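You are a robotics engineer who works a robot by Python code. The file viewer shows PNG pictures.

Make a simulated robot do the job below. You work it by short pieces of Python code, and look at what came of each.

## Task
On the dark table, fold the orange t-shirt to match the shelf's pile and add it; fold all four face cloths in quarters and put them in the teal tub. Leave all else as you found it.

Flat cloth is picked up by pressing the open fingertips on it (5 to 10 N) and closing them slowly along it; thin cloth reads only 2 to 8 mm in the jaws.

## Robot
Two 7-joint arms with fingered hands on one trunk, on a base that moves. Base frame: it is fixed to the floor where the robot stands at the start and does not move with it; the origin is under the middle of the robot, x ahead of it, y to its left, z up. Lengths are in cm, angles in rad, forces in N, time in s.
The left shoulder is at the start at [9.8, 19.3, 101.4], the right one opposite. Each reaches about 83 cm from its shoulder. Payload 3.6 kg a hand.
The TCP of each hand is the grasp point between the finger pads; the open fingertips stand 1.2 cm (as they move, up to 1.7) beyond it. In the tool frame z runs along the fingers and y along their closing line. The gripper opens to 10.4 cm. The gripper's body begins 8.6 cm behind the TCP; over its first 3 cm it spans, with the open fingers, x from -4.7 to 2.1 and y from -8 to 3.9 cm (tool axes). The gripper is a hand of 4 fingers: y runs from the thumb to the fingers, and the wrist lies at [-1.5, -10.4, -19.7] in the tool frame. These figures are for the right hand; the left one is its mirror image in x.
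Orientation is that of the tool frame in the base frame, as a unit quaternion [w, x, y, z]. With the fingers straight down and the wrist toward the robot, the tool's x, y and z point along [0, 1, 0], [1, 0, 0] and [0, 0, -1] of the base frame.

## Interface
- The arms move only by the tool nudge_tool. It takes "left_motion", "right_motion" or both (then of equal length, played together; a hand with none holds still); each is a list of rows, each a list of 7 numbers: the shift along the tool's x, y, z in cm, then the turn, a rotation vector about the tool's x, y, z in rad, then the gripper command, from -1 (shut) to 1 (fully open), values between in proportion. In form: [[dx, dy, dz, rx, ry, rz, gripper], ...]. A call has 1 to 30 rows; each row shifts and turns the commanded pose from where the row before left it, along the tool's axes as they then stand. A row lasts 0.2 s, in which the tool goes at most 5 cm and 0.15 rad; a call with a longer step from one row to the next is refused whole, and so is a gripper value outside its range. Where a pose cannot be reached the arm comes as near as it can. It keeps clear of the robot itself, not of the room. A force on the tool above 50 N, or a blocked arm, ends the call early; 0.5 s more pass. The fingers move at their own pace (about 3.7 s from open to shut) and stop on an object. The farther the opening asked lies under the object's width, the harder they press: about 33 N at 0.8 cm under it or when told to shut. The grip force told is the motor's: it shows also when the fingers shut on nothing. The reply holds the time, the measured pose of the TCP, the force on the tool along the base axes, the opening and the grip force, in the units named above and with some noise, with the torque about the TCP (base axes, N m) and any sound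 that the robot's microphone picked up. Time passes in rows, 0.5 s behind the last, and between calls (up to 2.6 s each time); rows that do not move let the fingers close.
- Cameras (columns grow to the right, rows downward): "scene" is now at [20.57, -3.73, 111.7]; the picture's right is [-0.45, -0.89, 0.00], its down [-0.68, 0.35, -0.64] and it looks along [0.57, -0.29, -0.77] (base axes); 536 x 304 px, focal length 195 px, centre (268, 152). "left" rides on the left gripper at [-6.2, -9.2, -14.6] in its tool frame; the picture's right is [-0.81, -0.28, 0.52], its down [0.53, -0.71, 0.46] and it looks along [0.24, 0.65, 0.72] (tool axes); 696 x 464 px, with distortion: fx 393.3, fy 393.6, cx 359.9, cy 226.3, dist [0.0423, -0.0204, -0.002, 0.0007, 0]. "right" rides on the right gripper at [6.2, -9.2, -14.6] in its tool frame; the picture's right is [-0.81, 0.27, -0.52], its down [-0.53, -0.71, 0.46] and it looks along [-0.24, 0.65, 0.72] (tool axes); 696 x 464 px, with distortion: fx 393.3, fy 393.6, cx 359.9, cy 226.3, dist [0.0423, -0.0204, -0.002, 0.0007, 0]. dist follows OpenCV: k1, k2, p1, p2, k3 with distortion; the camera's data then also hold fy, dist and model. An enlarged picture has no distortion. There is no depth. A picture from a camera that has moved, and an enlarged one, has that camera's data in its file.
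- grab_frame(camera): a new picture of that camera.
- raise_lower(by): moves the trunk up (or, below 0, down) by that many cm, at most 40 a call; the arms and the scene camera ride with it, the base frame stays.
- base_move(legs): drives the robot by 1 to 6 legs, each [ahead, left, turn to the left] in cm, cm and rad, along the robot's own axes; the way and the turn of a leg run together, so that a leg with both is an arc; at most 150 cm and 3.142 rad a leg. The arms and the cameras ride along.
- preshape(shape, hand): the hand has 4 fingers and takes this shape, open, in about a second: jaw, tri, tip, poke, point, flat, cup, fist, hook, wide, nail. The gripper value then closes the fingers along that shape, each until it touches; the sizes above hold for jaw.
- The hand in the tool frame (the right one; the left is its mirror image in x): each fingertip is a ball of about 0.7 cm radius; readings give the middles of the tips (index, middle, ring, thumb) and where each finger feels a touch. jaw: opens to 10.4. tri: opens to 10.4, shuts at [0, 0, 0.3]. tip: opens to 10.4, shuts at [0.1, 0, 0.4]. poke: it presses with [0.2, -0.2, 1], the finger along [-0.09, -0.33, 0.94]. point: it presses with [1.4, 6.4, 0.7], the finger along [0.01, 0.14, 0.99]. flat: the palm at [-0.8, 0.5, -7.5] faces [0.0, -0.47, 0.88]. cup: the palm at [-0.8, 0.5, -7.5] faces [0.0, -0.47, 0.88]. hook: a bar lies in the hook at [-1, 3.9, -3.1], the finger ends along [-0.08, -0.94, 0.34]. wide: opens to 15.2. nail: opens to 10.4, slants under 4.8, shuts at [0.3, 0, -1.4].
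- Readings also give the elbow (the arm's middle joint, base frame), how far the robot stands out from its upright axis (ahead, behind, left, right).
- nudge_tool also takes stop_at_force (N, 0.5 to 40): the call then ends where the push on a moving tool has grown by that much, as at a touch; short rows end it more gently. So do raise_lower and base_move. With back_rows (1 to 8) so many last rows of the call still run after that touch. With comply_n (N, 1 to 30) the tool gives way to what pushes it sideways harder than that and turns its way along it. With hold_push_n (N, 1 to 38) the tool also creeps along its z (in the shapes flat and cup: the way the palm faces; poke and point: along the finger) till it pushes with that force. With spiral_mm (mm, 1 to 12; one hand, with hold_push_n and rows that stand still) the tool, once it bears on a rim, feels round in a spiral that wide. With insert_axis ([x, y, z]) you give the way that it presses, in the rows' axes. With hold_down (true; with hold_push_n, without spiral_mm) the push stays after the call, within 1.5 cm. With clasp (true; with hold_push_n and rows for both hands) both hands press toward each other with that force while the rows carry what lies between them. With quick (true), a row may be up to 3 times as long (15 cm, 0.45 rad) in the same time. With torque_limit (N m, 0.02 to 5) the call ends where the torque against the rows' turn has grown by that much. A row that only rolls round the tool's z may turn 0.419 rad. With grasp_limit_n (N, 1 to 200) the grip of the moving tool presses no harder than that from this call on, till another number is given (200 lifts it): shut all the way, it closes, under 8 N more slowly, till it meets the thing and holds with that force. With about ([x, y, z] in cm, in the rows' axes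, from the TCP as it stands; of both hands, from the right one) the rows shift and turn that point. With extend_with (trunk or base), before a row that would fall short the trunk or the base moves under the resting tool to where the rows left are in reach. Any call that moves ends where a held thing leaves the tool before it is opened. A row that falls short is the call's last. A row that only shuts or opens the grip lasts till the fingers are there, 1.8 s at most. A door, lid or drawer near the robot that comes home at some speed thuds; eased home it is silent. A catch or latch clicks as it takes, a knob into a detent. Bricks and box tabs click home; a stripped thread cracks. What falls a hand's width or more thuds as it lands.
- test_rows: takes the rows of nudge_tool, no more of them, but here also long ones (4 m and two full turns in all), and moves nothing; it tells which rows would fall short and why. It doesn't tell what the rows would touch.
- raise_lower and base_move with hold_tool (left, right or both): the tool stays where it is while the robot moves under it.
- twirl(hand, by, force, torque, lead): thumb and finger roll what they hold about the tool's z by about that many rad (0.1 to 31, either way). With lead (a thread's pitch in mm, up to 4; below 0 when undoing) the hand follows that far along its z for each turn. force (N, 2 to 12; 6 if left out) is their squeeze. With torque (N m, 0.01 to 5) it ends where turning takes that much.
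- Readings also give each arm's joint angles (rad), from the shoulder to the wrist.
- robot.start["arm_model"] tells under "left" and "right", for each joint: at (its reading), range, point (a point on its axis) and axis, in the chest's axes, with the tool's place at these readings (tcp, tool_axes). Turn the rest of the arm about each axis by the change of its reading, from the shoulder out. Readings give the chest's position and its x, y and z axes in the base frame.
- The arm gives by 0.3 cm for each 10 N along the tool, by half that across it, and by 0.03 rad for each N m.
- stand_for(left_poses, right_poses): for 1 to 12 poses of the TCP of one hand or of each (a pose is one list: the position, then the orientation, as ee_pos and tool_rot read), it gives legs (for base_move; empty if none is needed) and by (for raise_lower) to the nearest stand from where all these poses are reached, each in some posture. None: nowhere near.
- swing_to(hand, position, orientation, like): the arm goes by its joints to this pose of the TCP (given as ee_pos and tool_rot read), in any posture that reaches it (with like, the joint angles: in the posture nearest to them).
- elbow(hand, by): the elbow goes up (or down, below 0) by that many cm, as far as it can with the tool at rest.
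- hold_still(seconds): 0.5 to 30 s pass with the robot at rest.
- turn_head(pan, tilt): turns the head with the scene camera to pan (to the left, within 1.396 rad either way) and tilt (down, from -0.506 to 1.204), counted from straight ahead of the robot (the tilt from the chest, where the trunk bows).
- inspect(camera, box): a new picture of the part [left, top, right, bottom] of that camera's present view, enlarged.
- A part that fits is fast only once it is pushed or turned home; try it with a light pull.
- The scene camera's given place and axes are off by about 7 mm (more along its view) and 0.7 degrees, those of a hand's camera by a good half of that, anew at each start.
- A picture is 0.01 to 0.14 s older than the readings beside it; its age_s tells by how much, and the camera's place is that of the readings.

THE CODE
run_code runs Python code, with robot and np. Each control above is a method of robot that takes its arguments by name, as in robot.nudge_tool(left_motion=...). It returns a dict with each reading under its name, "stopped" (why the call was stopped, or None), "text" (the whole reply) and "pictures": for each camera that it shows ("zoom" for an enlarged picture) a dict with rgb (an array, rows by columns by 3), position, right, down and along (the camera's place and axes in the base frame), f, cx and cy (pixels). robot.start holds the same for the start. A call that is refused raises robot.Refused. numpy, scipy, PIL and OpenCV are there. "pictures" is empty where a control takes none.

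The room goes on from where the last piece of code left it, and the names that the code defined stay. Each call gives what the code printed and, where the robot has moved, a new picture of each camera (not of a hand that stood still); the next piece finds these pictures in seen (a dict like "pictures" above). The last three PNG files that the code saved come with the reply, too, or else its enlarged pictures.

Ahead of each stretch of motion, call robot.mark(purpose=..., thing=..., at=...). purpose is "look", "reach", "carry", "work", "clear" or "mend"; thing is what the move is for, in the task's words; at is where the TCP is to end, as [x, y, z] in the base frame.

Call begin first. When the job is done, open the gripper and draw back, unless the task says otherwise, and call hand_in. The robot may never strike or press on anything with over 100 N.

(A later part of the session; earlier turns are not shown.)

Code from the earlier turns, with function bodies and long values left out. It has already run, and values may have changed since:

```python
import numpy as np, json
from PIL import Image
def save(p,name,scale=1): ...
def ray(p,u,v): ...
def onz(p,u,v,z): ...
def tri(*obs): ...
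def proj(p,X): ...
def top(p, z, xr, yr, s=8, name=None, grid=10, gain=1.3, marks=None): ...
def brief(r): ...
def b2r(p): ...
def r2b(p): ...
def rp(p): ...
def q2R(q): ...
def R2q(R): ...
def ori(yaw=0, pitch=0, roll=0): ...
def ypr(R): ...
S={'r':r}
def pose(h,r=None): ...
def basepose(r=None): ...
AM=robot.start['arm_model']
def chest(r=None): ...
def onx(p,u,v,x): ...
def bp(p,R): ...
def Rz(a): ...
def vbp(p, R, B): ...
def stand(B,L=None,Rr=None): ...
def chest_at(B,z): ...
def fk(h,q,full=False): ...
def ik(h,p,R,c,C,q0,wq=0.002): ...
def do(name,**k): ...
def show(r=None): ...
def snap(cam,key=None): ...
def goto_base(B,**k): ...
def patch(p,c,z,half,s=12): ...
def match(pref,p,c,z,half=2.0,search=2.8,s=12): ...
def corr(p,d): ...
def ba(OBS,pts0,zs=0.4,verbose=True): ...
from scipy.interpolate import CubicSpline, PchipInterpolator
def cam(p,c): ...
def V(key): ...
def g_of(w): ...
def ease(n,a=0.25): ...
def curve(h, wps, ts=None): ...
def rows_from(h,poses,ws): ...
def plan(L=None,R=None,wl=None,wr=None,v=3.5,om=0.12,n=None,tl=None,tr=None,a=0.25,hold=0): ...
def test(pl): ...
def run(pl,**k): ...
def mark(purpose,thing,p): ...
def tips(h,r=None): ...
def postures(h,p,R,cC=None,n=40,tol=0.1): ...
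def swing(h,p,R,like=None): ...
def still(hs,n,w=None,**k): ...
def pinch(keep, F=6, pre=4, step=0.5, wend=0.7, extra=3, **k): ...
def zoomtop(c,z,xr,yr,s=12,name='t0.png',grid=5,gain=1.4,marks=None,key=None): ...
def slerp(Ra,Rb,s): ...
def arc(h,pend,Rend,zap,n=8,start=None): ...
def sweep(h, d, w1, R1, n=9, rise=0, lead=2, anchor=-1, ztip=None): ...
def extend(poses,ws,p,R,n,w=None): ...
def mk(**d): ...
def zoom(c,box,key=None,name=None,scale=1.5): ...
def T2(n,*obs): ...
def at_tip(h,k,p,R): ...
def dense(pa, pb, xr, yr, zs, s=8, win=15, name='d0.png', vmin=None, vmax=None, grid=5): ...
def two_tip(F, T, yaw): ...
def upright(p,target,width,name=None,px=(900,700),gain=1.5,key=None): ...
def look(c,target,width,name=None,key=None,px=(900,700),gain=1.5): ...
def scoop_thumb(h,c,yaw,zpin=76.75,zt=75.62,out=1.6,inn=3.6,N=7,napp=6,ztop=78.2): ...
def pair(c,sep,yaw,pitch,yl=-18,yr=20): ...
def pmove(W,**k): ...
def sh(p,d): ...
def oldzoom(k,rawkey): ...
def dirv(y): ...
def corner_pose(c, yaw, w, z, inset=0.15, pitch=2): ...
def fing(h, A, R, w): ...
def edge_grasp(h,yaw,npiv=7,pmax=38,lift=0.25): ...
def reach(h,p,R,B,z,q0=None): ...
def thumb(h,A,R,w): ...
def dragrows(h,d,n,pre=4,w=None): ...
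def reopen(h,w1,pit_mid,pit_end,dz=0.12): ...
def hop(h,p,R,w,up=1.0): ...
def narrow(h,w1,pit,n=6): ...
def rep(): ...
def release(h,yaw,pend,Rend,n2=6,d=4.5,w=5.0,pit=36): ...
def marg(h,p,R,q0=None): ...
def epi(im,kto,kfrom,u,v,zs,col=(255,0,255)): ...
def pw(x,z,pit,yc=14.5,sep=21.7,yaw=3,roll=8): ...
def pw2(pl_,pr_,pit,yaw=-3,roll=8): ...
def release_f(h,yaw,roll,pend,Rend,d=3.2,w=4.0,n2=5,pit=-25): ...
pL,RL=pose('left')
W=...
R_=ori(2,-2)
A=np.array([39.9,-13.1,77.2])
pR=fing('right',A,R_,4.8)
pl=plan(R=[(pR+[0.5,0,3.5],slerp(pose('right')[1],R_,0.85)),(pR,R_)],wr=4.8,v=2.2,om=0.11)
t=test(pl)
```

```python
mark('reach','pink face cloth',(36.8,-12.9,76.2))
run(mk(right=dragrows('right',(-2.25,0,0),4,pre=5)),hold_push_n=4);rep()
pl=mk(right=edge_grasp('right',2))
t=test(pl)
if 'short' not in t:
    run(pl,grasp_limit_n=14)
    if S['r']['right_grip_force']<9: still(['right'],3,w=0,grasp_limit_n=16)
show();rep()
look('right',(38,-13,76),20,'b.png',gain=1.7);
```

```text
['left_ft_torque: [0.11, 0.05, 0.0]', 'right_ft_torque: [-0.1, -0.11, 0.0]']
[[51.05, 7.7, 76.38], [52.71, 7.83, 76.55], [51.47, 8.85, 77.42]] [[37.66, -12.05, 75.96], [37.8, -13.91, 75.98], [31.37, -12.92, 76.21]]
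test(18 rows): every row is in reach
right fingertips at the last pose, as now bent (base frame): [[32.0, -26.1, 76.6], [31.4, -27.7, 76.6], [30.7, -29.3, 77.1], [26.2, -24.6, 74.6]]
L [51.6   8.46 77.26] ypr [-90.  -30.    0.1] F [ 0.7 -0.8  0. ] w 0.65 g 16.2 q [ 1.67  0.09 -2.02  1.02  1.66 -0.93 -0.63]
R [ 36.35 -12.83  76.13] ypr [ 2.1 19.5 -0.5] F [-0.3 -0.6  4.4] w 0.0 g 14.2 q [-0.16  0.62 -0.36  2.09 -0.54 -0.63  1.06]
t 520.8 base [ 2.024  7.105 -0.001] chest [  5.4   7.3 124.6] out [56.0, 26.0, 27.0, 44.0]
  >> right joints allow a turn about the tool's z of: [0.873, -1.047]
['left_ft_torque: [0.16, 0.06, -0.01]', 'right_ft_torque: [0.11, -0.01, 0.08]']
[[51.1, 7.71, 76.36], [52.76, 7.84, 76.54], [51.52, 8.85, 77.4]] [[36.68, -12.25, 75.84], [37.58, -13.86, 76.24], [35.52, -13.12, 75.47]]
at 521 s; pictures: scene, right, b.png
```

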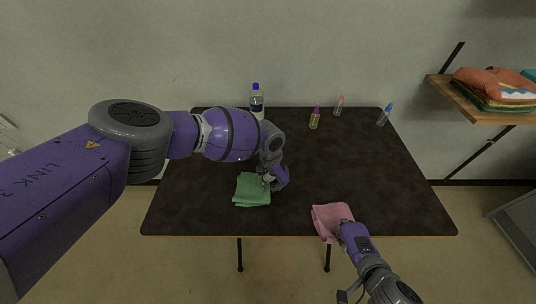

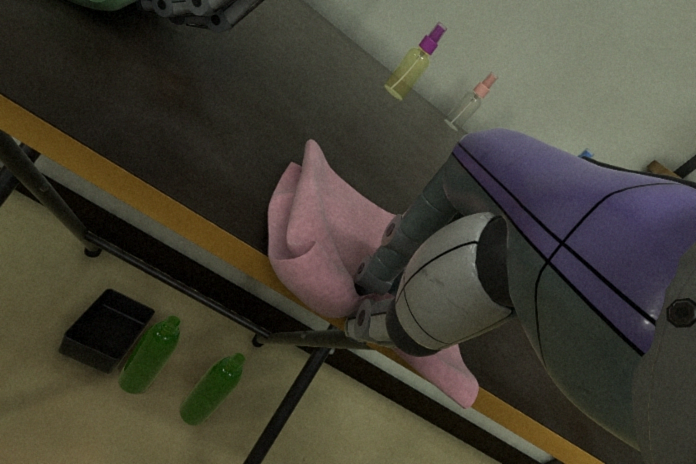

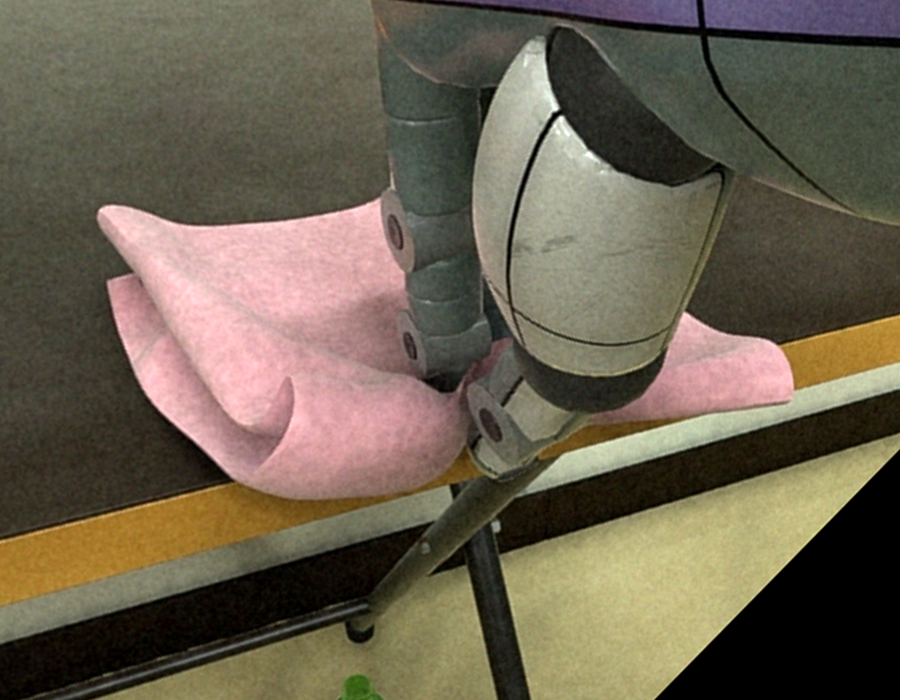

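```python
pL,RL=pose('left');pR,RR_=pose('right')
Lc=(np.array([50.5,12,105.5]),ori(-12,16));Rc=(np.array([50.5,-11,105.5]),ori(8,16))
mark('carry','pink and green face cloths',Rc[0])
pl=plan(L=[(pL+[0,2,4],ori(-90,-20)),(np.array([51.5,14,89]),ori(-80,-2)),(np.array([51,14,98]),ori(-45,8)),Lc],
        R=[(pR+[1.5,0,4],ori(2,16)),(np.array([44,-12.5,88]),ori(3,12)),(np.array([48.5,-12,97]),ori(6,14)),Rc],tl=[0.15,0.4,0.7,1],tr=[0.15,0.4,0.7,1],wl=0,wr=0,v=2.6,om=0.12)
t=test(pl)
if 'short' not in t: run(pl)
show();print([l for l in S['r']['text'].split('\n') if 'elbow' in l])
look('scene',(50,0,99),44,'a.png','g1');look('left',Lc[0]-[0,0,5],22,'b.png','g2',gain=1.6);look('right',Rc[0]-[0,0,5],22,'c.png','g3',gain=1.7);
```

```text
test(23 rows): every row is in reach
left fingertips at the last pose, as now bent (base frame): [[51.9, -8.9, 105.4], [52.6, -7.4, 105.5], [53.3, -5.8, 105.6], [50.9, -7.7, 105.3]]
right fingertips at the last pose, as now bent (base frame): [[43.2, -29.1, 105.1], [43.4, -30.6, 105.3], [42.1, -32.1, 105.4], [41.8, -29.4, 104.7]]
L [ 50.43  12.06 105.52] ypr [-12.   16.1   0. ] F [ 0.7 -0.7 -0.2] w 0.65 g 16.4 q [ 1.88  0.74 -1.6   2.29  0.58 -1.38  1.45]
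R [ 50.53 -11.09 105.36] ypr [ 7.7 15.9  0.3] F [-0.3 -0.7  0.2] w 0.0 g 14.0 q [ 0.86  0.8  -0.37  2.36  0.56 -1.5   0.68]
t 526.0 base [ 2.033  7.109 -0.001] chest [  5.4   7.3 124.6] out [53.0, 26.0, 44.0, 48.0]
  >> left joints allow a turn about the tool's z of: [4.189, -1.571]
  >> right joints allow a turn about the tool's z of: [0.698, -4.014]
['left_elbow: [46.9, 30.0, 122.4]', 'right_elbow: [6.2, -38.8, 105.4]']
at 528 s; pictures: scene, right, left, a.png, b.png, c.png
```

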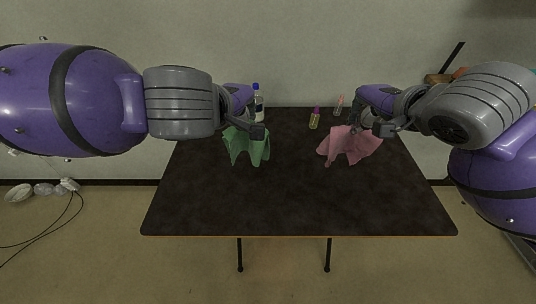

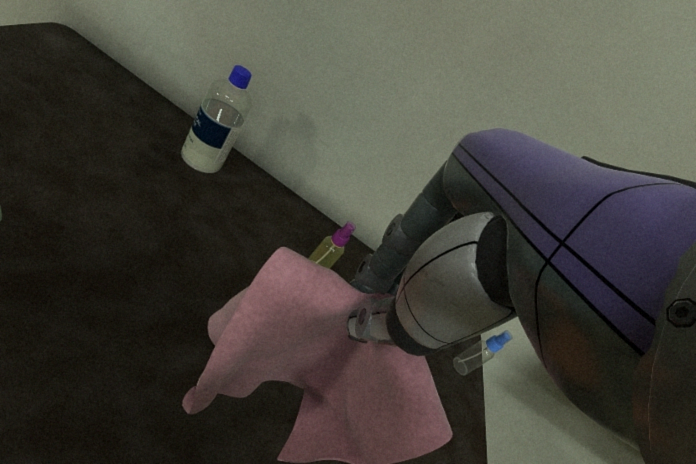

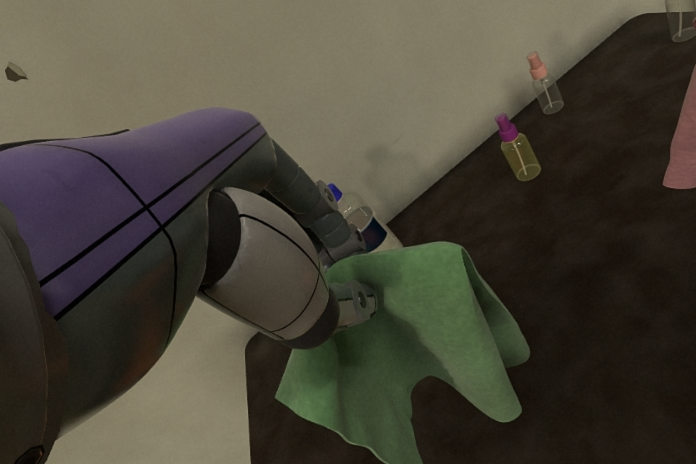

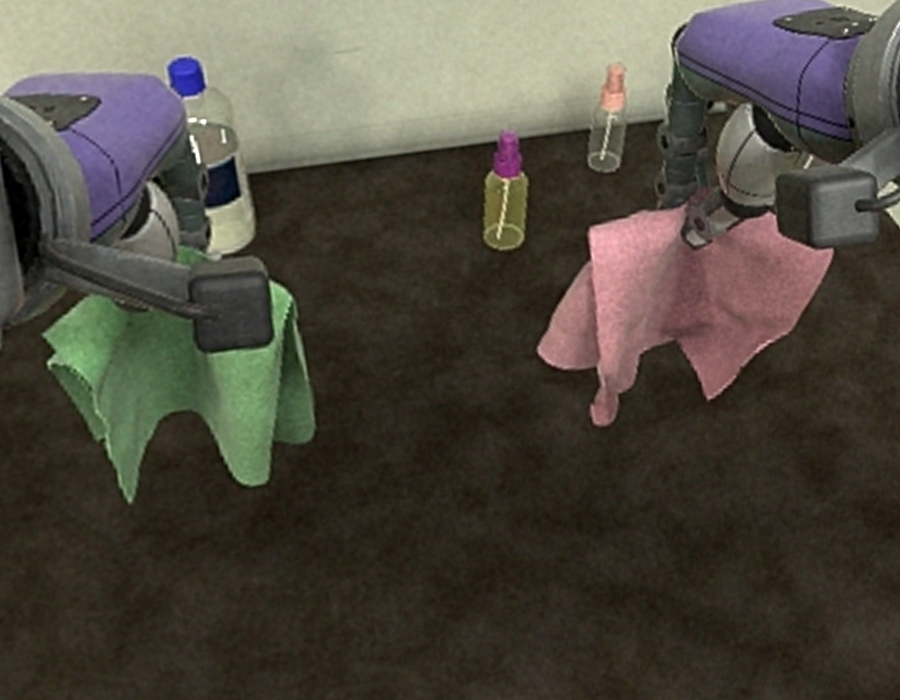

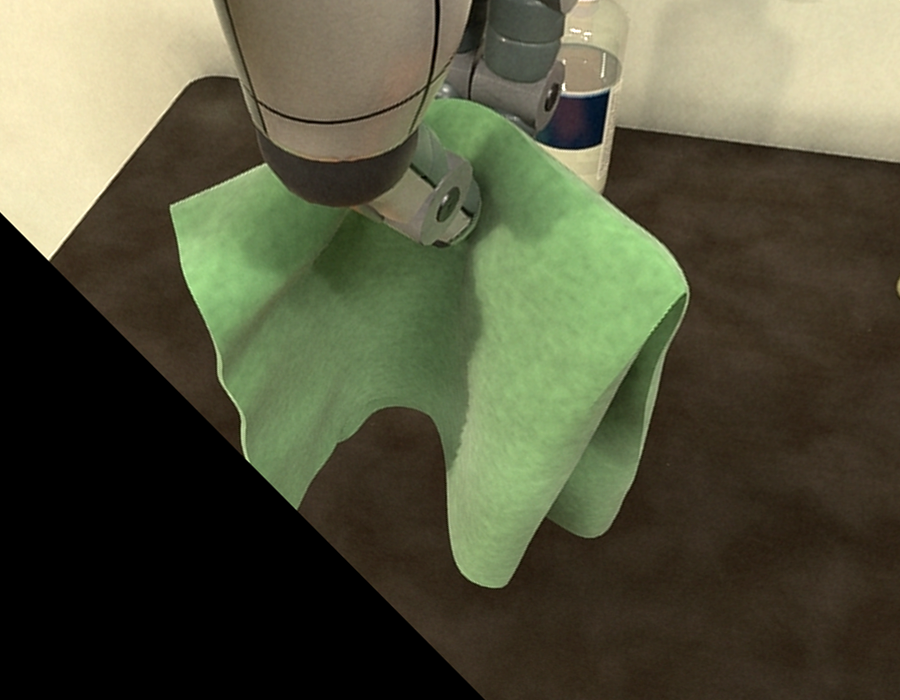

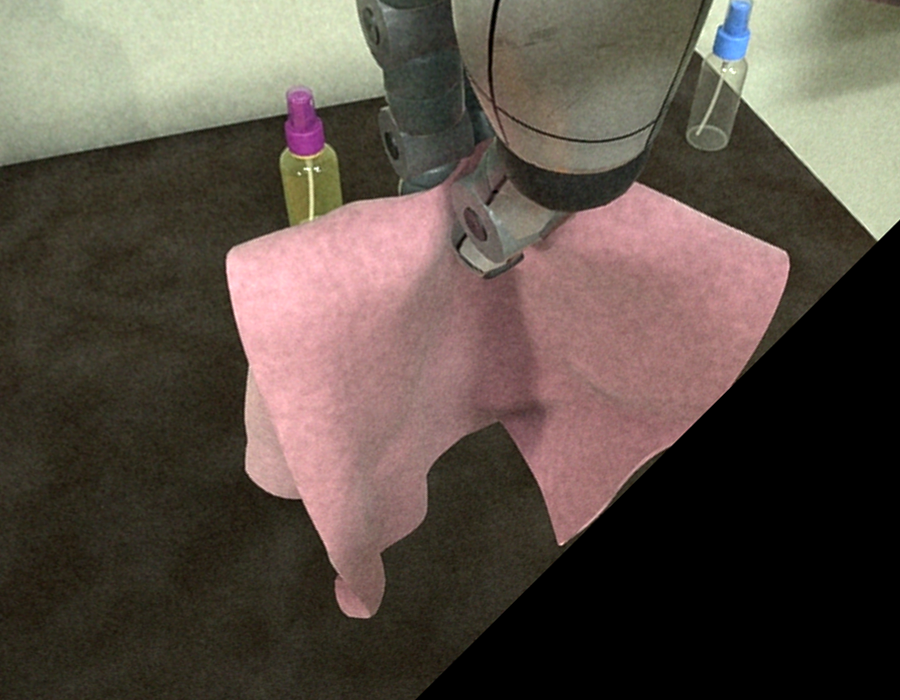

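```python
def arm(h,p,R,B,z,q0=None):
    c,C=chest_at(B,z);q0=S['r'][h+'_joint angles'] if q0 is None else q0
    q,ep,er,pts=ik(h,p,R,c,C,q0);lo,hi=np.array(AM[h]['range']).T
    return 'ep %.1f er %.1f d %.1f marg %.2f elbow %s wrist %s'%(ep,er,np.linalg.norm(pts[5]-pts[1]),np.minimum(q-lo,hi-q).min(),np.round(pts[3]),np.round(pts[5],1))
for B in ((22,-91,0),(25,-91,0)):
    print(B)
    for h,y in (('left',-99),('right',-112.3)):
        print(' ',h,arm(h,(77,y,103),ori(0,15),B,124.7));print(' ',h,arm(h,(86,y,94.3),ori(0,-10),B,124.7))
mark('carry','pink and green face cloths',(73.5,-109,105.4))
do('base_move',legs=[[11,-86,0],[11,-12,0]])
show()
do('turn_head',pan=-0.3,tilt=0.7)
```

```text
(22, -91, 0)
  left ep 0.0 er 0.0 d 44.1 marg 0.51 elbow [ 57. -69. 121.] wrist [ 61.8 -97.5 119.4]
  left ep 0.0 er 0.0 d 59.3 marg 0.21 elbow [ 56. -80. 118.] wrist [ 79.1 -97.5 115.5]
  right ep 0.0 er 0.0 d 35.9 marg 0.45 elbow [  42. -130.  105.] wrist [  61.8 -113.8  119.3]
  right ep 0.0 er 0.0 d 53.6 marg 0.58 elbow [  52. -121.  109.] wrist [  79.1 -113.8  115.5]
(25, -91, 0)
  left ep 0.0 er 0.0 d 41.7 marg 0.42 elbow [ 60. -69. 121.] wrist [ 61.8 -97.5 119.4]
  left ep 0.0 er 0.0 d 56.7 marg 0.35 elbow [ 60. -76. 118.] wrist [ 79.1 -97.5 115.5]
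  right ep 0.0 er 0.0 d 33.0 marg 0.33 elbow [  43. -131.  105.] wrist [  61.8 -113.8  119.3]
  right ep 0.0 er 0.0 d 50.6 marg 0.52 elbow [  53. -123.  107.] wrist [  79.1 -113.8  115.5]
L [ 71.84 -87.76 105.49] ypr [-12.6  16.2   0.1] F [ 0.9 -0.7 -0.4] w 0.65 g 16.0 q [ 1.88  0.74 -1.6   2.29  0.58 -1.38  1.45]
R [  71.7  -110.97  105.32] ypr [ 7.1 16.   0.2] F [-0.4 -0.8  0.6] w 0.0 g 14.1 q [ 0.86  0.8  -0.37  2.36  0.56 -1.5   0.68]
t 537.4 base [ 23.293 -92.14   -0.007] chest [ 26.7 -92.  124.6] out [53.0, 26.0, 44.0, 48.0]
at 539 s; pictures: scene, right, left
```

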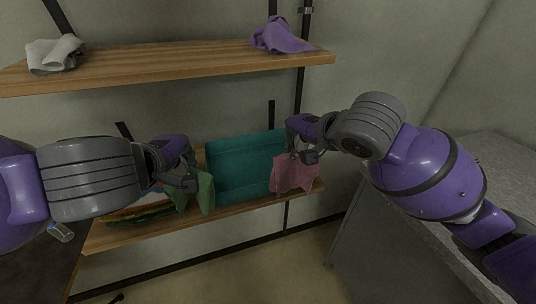

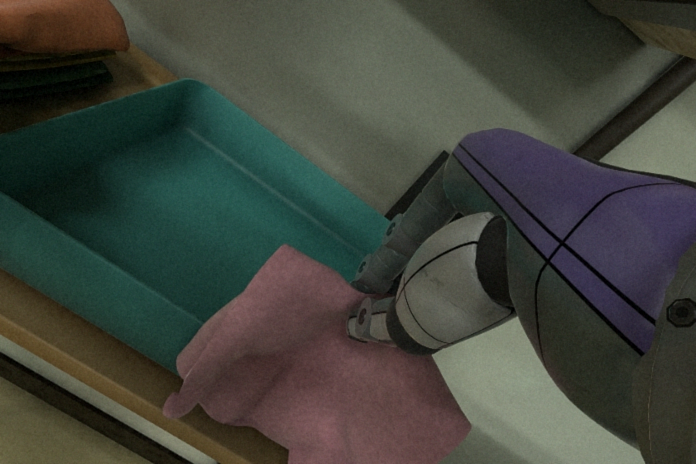

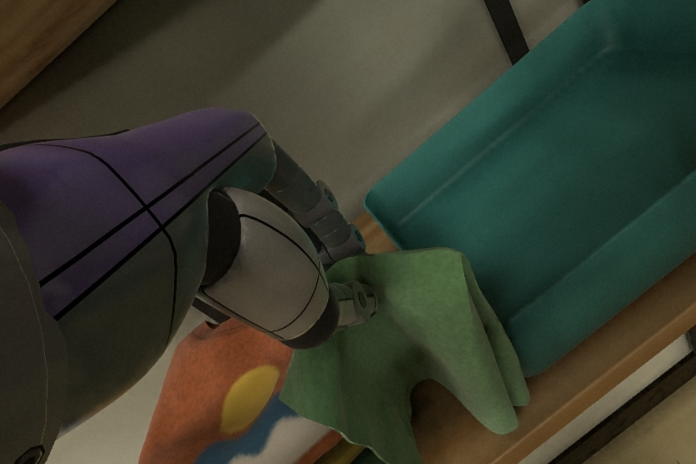

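```python
xr,yr=(66,100),(-126,-84)
ims=[top(cam(snap(c),c),z,xr,yr,14,None,5,2.2) for z in (92.1,97.3) for c in ('left','right')]
Image.fromarray(np.vstack([np.hstack(ims[:2]),np.hstack(ims[2:])])).save('a.png')
a=zoomtop('scene',92.1,xr,yr,14,None,5,2.0);b=zoomtop('scene',97.3,xr,yr,14,None,5,2.0)
Image.fromarray(np.hstack([a,b])).save('b.png')
zoomtop('scene',124.9,(70,102),(-126,-58),14,'c.png',5,1.6);
```

```text
at 539 s; pictures: a.png, b.png, c.png
```

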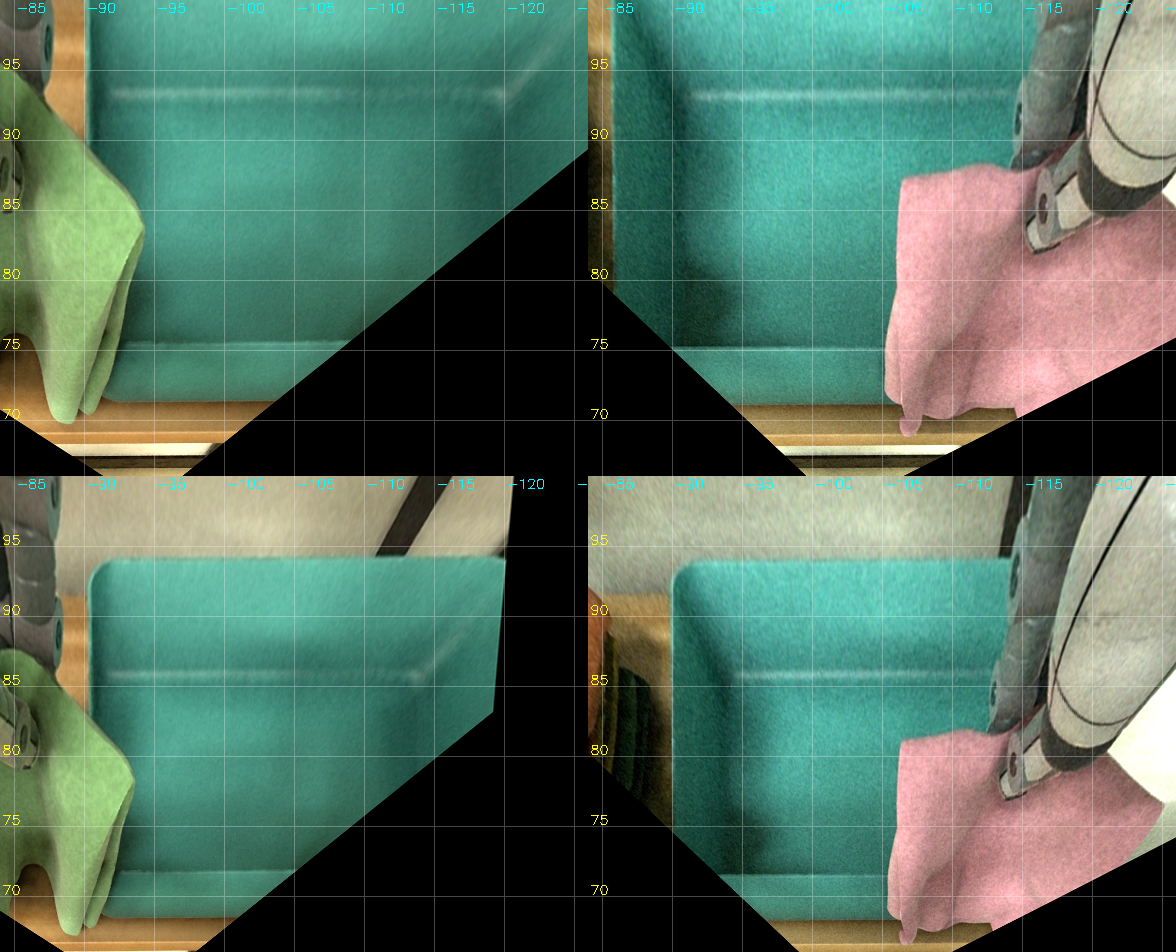

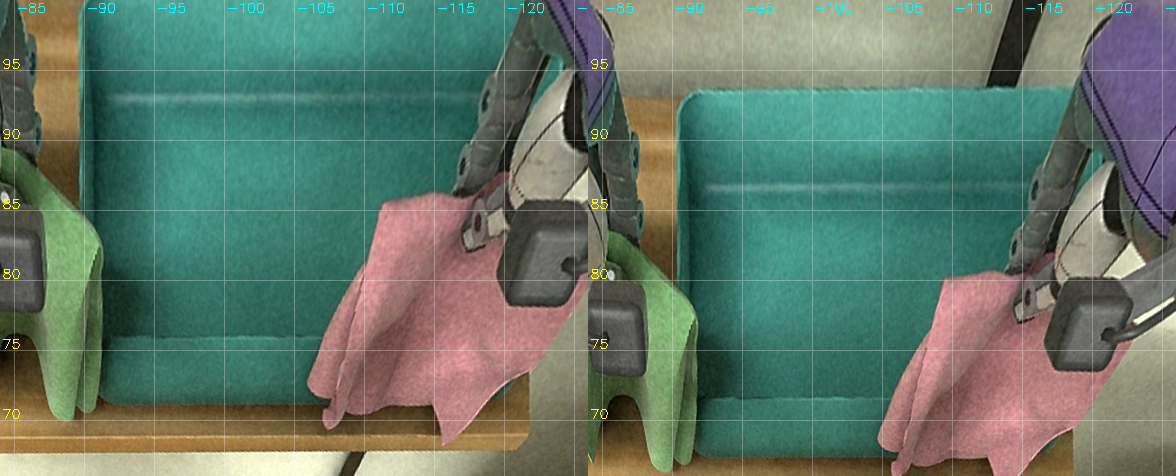

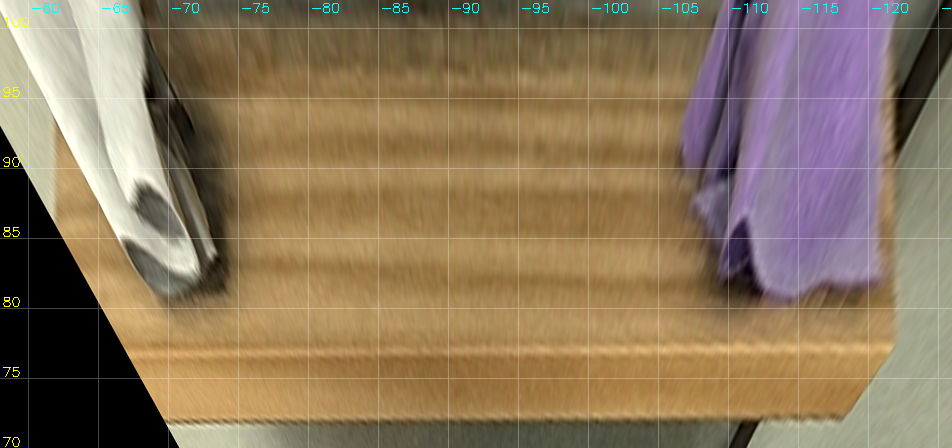

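```python
def tubpath(y,dz=0,xe=85.6,pe=-12,yaw=0):
    return [(np.array([74.0,y,102.0+dz*0.3]),ori(yaw,13)),(np.array([79,y,98.8+dz*0.5]),ori(yaw,5)),(np.array([83,y,96.2+dz*0.8]),ori(yaw,pe*0.45)),(np.array([xe,y,94.4+dz]),ori(yaw,pe))]
W=tubpath(-112.4,xe=86)
for p,R in W: print(np.round(p+R@[-1.5,-10.4,-19.7],1),marg('right',p,R))
mark('carry','pink face cloth',W[-1][0])
pl=plan(R=W,wr=0,v=1.6,om=0.08)
t=test(pl)
if 'short' not in t: run(pl)
show()
zoomtop('scene',92.8,(68,98),(-124,-96),24,'t0.png',5,2.0);
look('right',(81,-112,93),22,'b.png','g2',gain=2.0);look('left',(81,-112,95),26,'c.png','g3',gain=2.0);
```

```text
[  59.4 -113.9  118.9] ep 0.0 er 0.0 marg 0.28 q [ 0.86  0.75 -0.43  2.24  0.44 -1.52  0.72] elbow [  42. -132.  104.]
[  66.9 -113.9  117.5] ep 0.0 er 0.0 marg 0.51 q [ 1.01  0.64 -0.51  1.93  0.5  -1.5   0.6 ] elbow [  46. -129.  105.]
[  74.5 -113.9  116.8] ep 0.0 er 0.0 marg 0.48 q [ 1.17  0.51 -0.55  1.56  0.56 -1.53  0.46] elbow [  50. -125.  106.]
[  79.9 -113.9  115.8] ep 0.0 er 0.0 marg 0.50 q [ 1.29  0.4  -0.57  1.24  0.58 -1.51  0.35] elbow [  53. -122.  108.]
test(16 rows): every row is in reach
right fingertips at the last pose, as now bent (base frame): [[37.8, -136.2, 93.9], [37.8, -137.8, 93.9], [36.4, -139.1, 94.4], [36.3, -136.4, 94.2]]
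L [ 71.8  -87.75 105.5 ] ypr [-12.6  16.2   0.1] F [ 1.1 -0.6 -0.2] w 0.65 g 16.5 q [ 1.88  0.74 -1.6   2.29  0.58 -1.38  1.45]
R [  85.96 -112.45   94.42] ypr [  0.  -11.8  -0.2] F [-0.   0.3 -0.3] w 0.0 g 13.7 q [ 1.3   0.41 -0.6   1.25  0.6  -1.5   0.36]
t 542.6 base [ 23.305 -92.168  -0.007] chest [ 26.7 -92.  124.7] out [69.0, 26.0, 44.0, 38.0]
  >> right joints allow a turn about the tool's z of: [1.396, -1.047]
at 543 s; pictures: scene, right, t0.png, b.png, c.png
```

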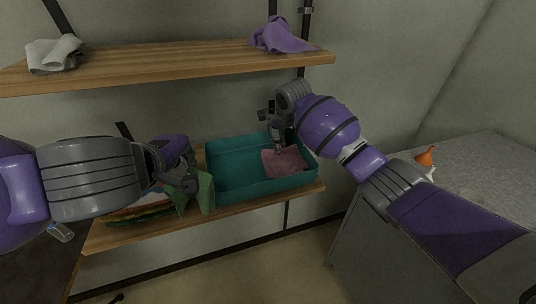

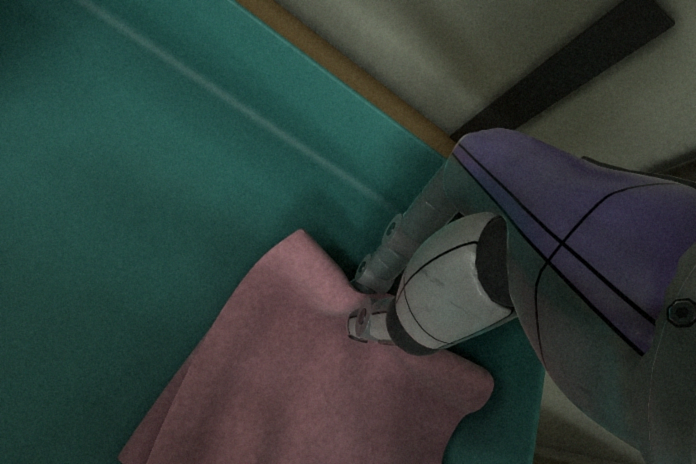

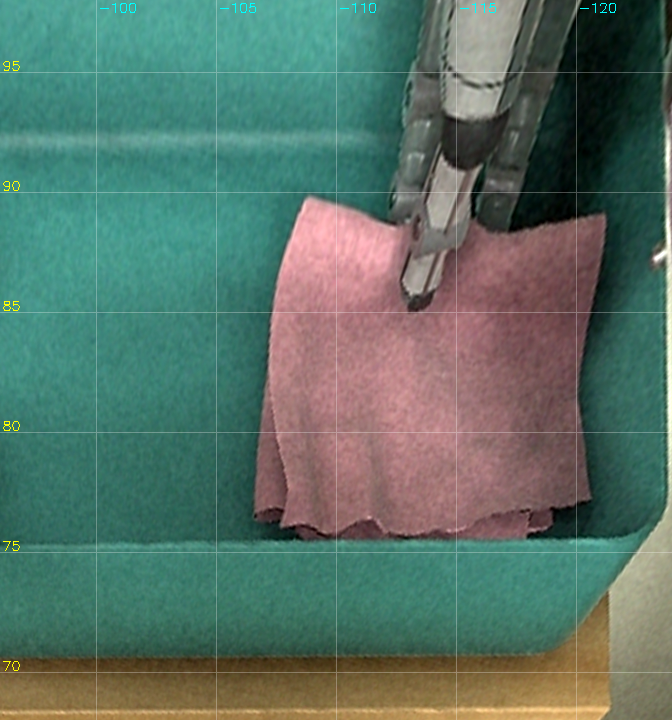

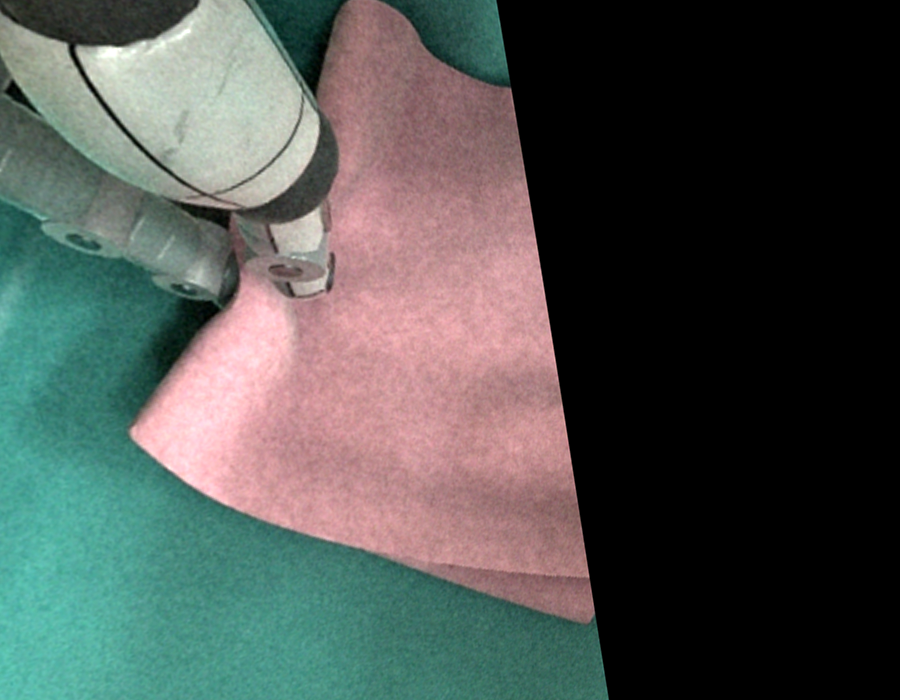

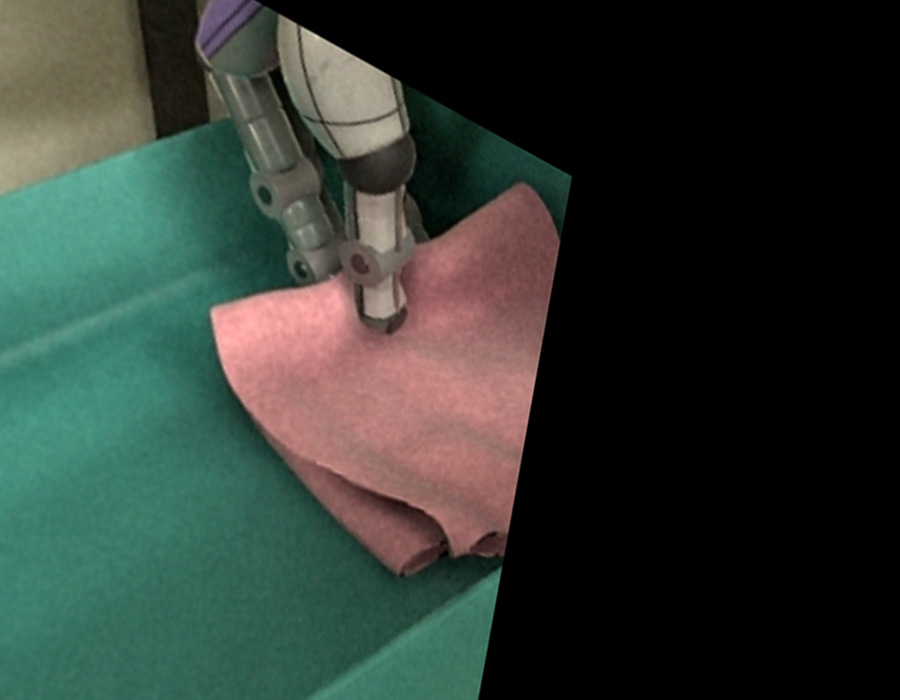

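```python
def tubrelease(h,pend,Rend,dy=0,d=2.3,w=3.2):
    pit=ypr(pose(h)[1])[1]
    ps,ws=sweep(h,np.array([d,dy,0.0]),w,ori(0,pit),n=9,lead=4,anchor=1)
    p=ps[-1][0];extend(ps,ws,p+[0.3,0,2.6],ori(0,pit+6),3)
    p=ps[-1][0];f=PchipInterpolator([0,0.35,1],np.array([p,p+[-2.0,0,3.2],pend]),axis=0);Ra=ps[-1][1]
    for s in ease(8): ps.append((f(s),slerp(Ra,Rend,min(1,s*1.5))));ws.append(w)
    W=np.array([p+R@[-1.5 if h=='right' else 1.5,-10.4,-19.7] for p,R in ps]);print('wrist',np.round(W[::2,[0,2]],1).tolist())
    return ps,ws
mark('clear','pink face cloth',(71,-114,106))
pl=mk(right=tubrelease('right',np.array([71,-115,105.5]),ori(10,18),dy=0.4))
t=test(pl)
if 'short' not in t: run(pl)
show()
zoomtop('scene',92.8,(68,98),(-124,-96),24,'t0.png',5,2.0);
look('right',(82,-112,93),22,'b.png','g2',gain=2.0);look('left',(82,-112,94),24,'c.png','g3',gain=2.0);
```

```text
wrist [[79.7, 115.9], [79.1, 116.0], [79.1, 116.1], [79.8, 116.1], [80.7, 116.1], [79.3, 117.5], [78.1, 118.2], [72.9, 118.9], [64.9, 118.6], [57.2, 120.7]]
test(20 rows): every row is in reach
right fingertips at the last pose, as now bent (base frame): [[23.1, -132.9, 105.3], [23.4, -134.4, 105.5], [22.0, -136.0, 105.5], [21.9, -133.4, 104.9]]
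L [ 71.81 -87.73 105.49] ypr [-12.6  16.1   0. ] F [ 1.  -0.7 -0.2] w 0.65 g 16.2 q [ 1.88  0.74 -1.6   2.29  0.57 -1.38  1.45]
R [  71.04 -114.88  105.53] ypr [10.  18.  -0.1] F [-0.1 -0.6  0.3] w 3.02 g 0.0 q [ 0.7   0.95 -0.2   2.36  0.69 -1.31  0.6 ]
t 547.0 base [ 23.314 -92.164  -0.007] chest [ 26.7 -92.  124.7] out [53.0, 26.0, 44.0, 52.0]
  >> right joints allow a turn about the tool's z of: [0.873, -3.84]
at 547 s; pictures: scene, right, t0.png, b.png, c.png
```

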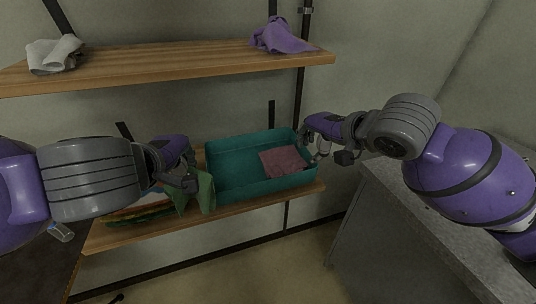

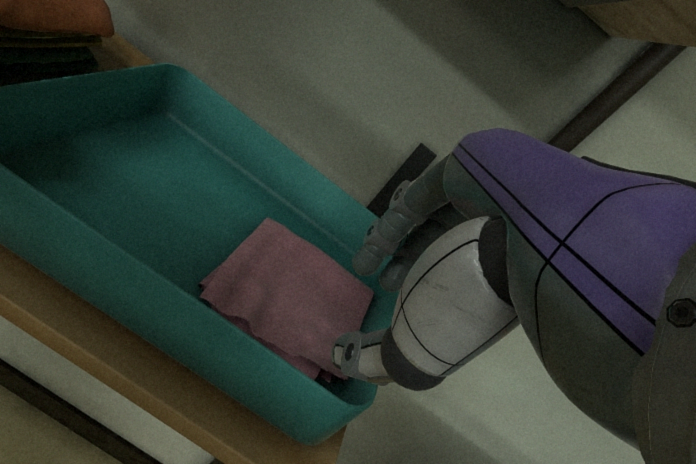

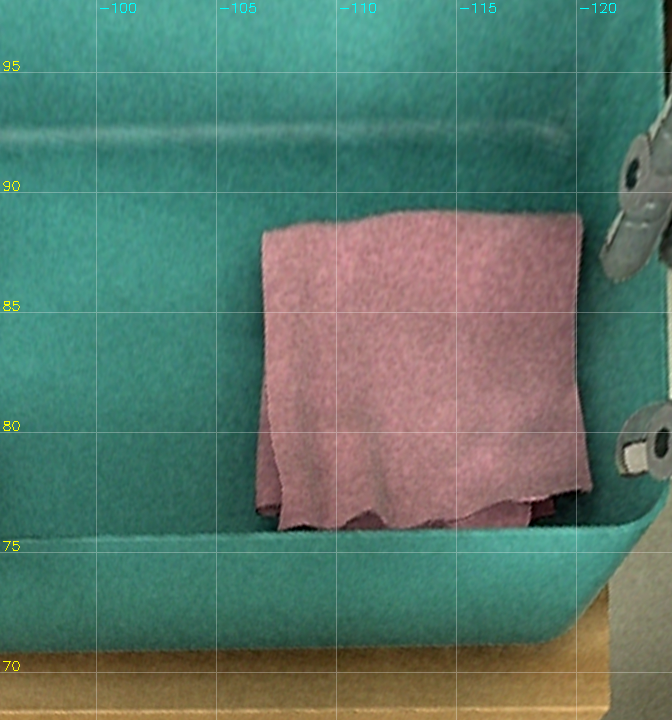

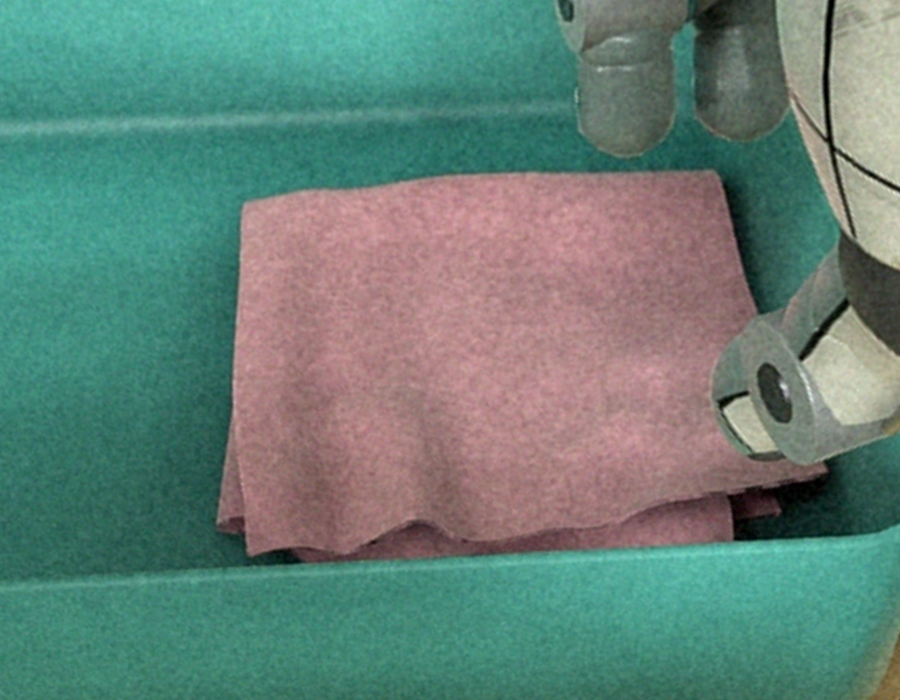

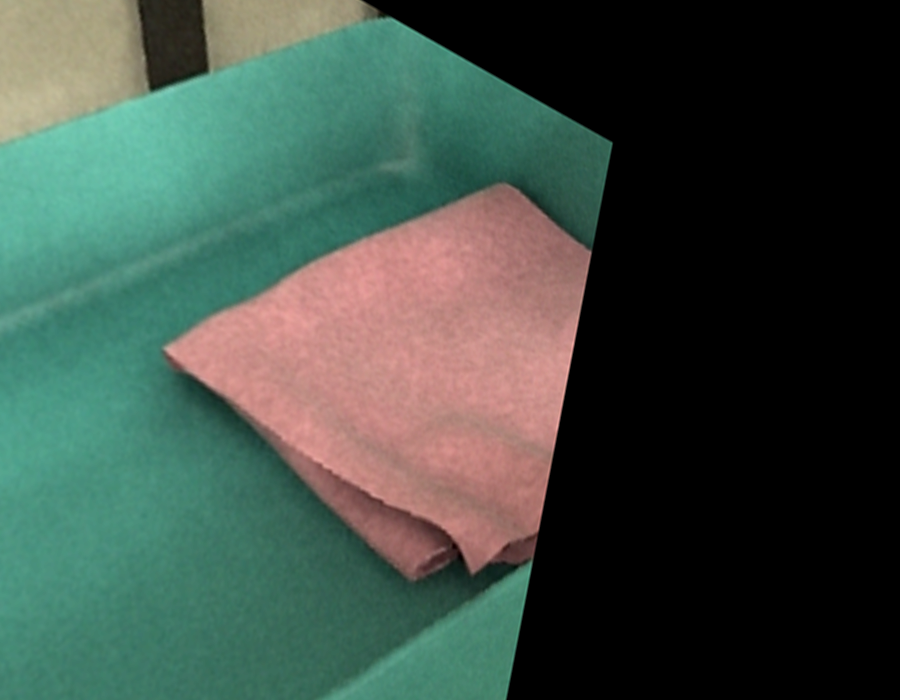

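```python
print(b2r(S['r']['right_elbow']))
W=[(np.array([71.0,-95,105.3]),ori(-8,16))]+tubpath(-98.7,xe=85.4)
for p,R in W: print(np.round(p+R@[1.5,-10.4,-19.7],1),marg('left',p,R))
mark('carry','green face cloth',W[-1][0])
pl=plan(L=W,wl=0,v=1.7,om=0.08)
t=test(pl)
if 'short' not in t: run(pl)
show()
zoomtop('scene',92.8,(68,98),(-124,-88),24,'t0.png',5,2.0);
look('right',(81,-99,94),24,'c.png','g3',gain=2.0);
```

```text
[  36.849 -136.36   107.2  ]
[ 55.9 -91.4 121.4] ep 0.0 er 0.0 marg 0.33 q [ 1.87  0.44 -1.6   2.18  0.56 -1.6   1.6 ] elbow [ 58. -63. 122.]
[ 59.4 -97.2 118.9] ep 0.0 er 0.0 marg 0.37 q [ 1.81  0.25 -1.61  1.91  0.57 -1.63  1.66] elbow [ 60. -68. 120.]
[ 66.9 -97.2 117.5] ep 0.0 er 0.0 marg 0.57 q [ 1.78  0.22 -1.59  1.61  0.69 -1.43  1.48] elbow [ 60. -69. 119.]
[ 74.5 -97.2 116.8] ep 0.0 er 0.0 marg 0.52 q [ 1.75  0.11 -1.53  1.23  0.88 -1.31  1.21] elbow [ 60. -72. 118.]
[ 79.3 -97.2 115.8] ep 0.0 er 0.0 marg 0.39 q [ 1.72 -0.01 -1.45  0.89  0.97 -1.27  0.96] elbow [ 59. -76. 118.]
test(24 rows): every row is in reach
left fingertips at the last pose, as now bent (base frame): [[42.7, -124.5, 93.8], [43.1, -122.9, 93.9], [43.5, -121.2, 94.2], [41.6, -123.4, 94.4]]
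L [ 85.45 -98.72  94.4 ] ypr [ -0.2 -11.9   0.2] F [ 0.7 -0.5  0. ] w 0.65 g 16.4 q [ 1.74 -0.01 -1.49  0.89  1.   -1.25  0.97]
R [  71.07 -114.92  105.51] ypr [10.  17.8  0.1] F [-0.1 -0.9  0.4] w 3.02 g 0.1 q [ 0.7   0.95 -0.2   2.35  0.69 -1.31  0.59]
t 552.2 base [ 23.305 -92.168  -0.007] chest [ 26.7 -92.  124.7] out [68.0, 26.0, 26.0, 52.0]
  >> left joints allow a turn about the tool's z of: [1.047, -0.524]
at 552 s; pictures: scene, left, t0.png, c.png
```

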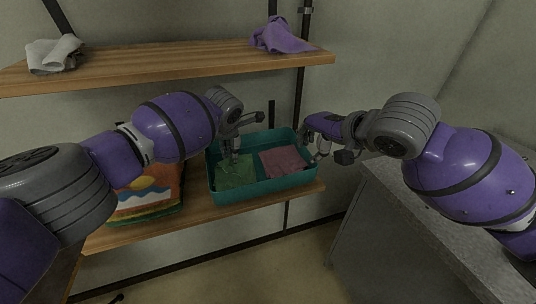

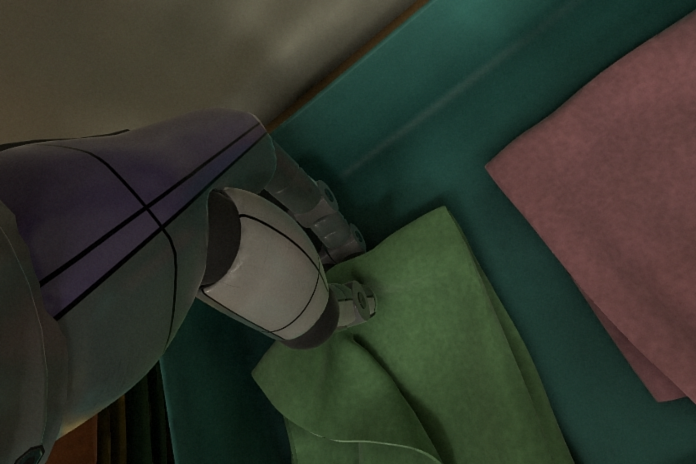

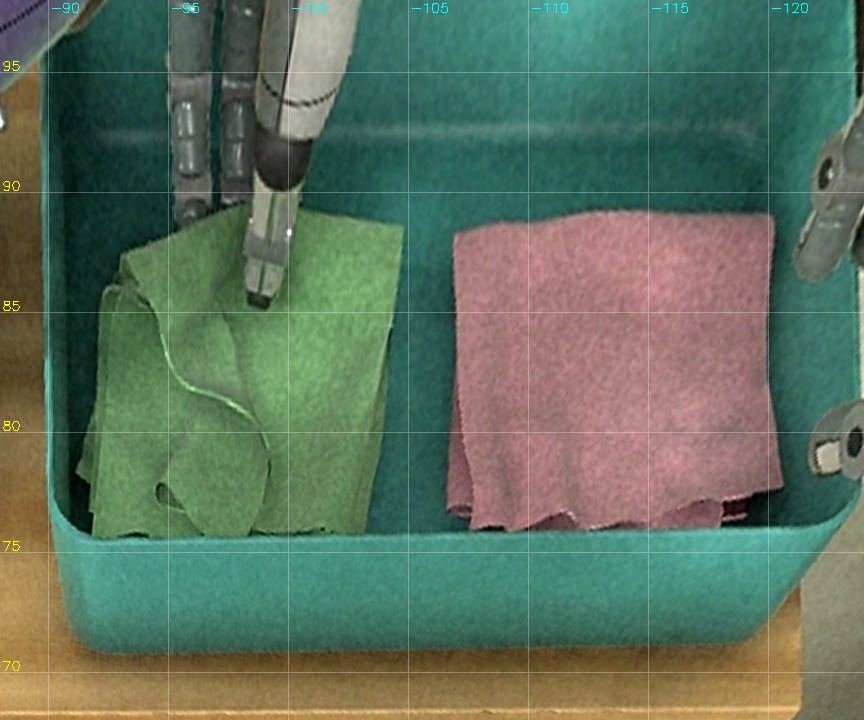

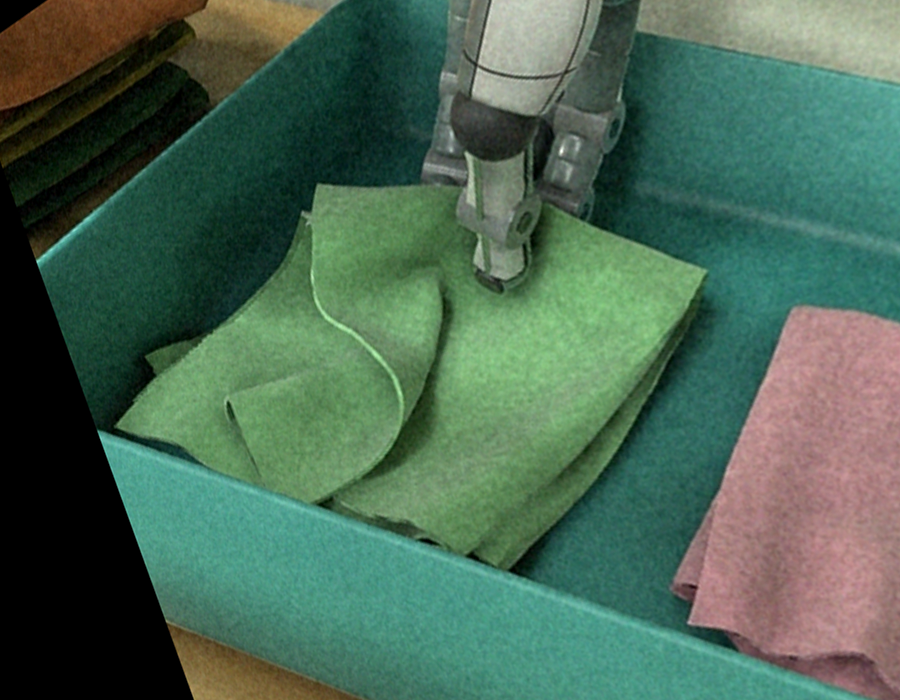

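```python
p,R_=pose('left')
mark('clear','green face cloth',(80,-103,99))
run(plan(L=[(p+[0,-1.0,0],ori(2,-12))],wl=0,n=3))
ps,ws=sweep('left',np.array([1.9,0,0.0]),3.0,ori(0,-12),n=8,lead=4,anchor=1)
p=ps[-1][0];extend(ps,ws,p+[0.2,0,2.8],ori(0,-6),3)
extend(ps,ws,np.array([79.0,-104.5,98.6]),ori(0,-3,-6),5,w=1.4)
print(np.round([p+R@[1.5,-10.4,-19.7] for p,R in ps[::2]],1))
pl=mk(left=(ps,ws));t=test(pl)
if 'short' not in t: run(pl)
show()
zoomtop('scene',92.8,(68,98),(-124,-88),24,'t0.png',5,2.0);
look('scene',(80,-98,94),18,'a.png','g1',gain=2.0);look('right',(80,-98,94),18,'c.png','g3',gain=2.0);
```

```text
[[  79.2  -98.3  115.9]
 [  78.6  -98.3  116. ]
 [  78.6  -98.3  116.1]
 [  79.6  -98.2  116.1]
 [  79.5  -98.2  116.7]
 [  78.1  -98.2  118.1]
 [  74.9  -99.2  118.3]
 [  70.7 -100.6  118.5]]
test(16 rows): every row is in reach
left fingertips at the last pose, as now bent (base frame): [[34.6, -127.6, 98.2], [35.0, -125.9, 98.1], [35.4, -124.2, 98.2], [33.5, -126.3, 98.5]]
L [  78.96 -104.51   98.66] ypr [ 0.2 -3.2 -5.7] F [ 0.9 -0.3  0. ] w 1.48 g 0.0 q [ 1.78  0.07 -1.52  1.38  0.84 -1.36  1.42]
R [  71.08 -114.93  105.57] ypr [10.  17.8  0.1] F [-0.1 -0.9  0.6] w 3.02 g 0.1 q [ 0.7   0.95 -0.2   2.35  0.69 -1.31  0.59]
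t 556.9 base [ 23.305 -92.168  -0.007] chest [ 26.7 -92.  124.7] out [61.0, 26.0, 26.0, 52.0]
  >> left joints allow a turn about the tool's z of: [1.92, -1.047]
at 557 s; pictures: scene, left, t0.png, a.png, c.png
```

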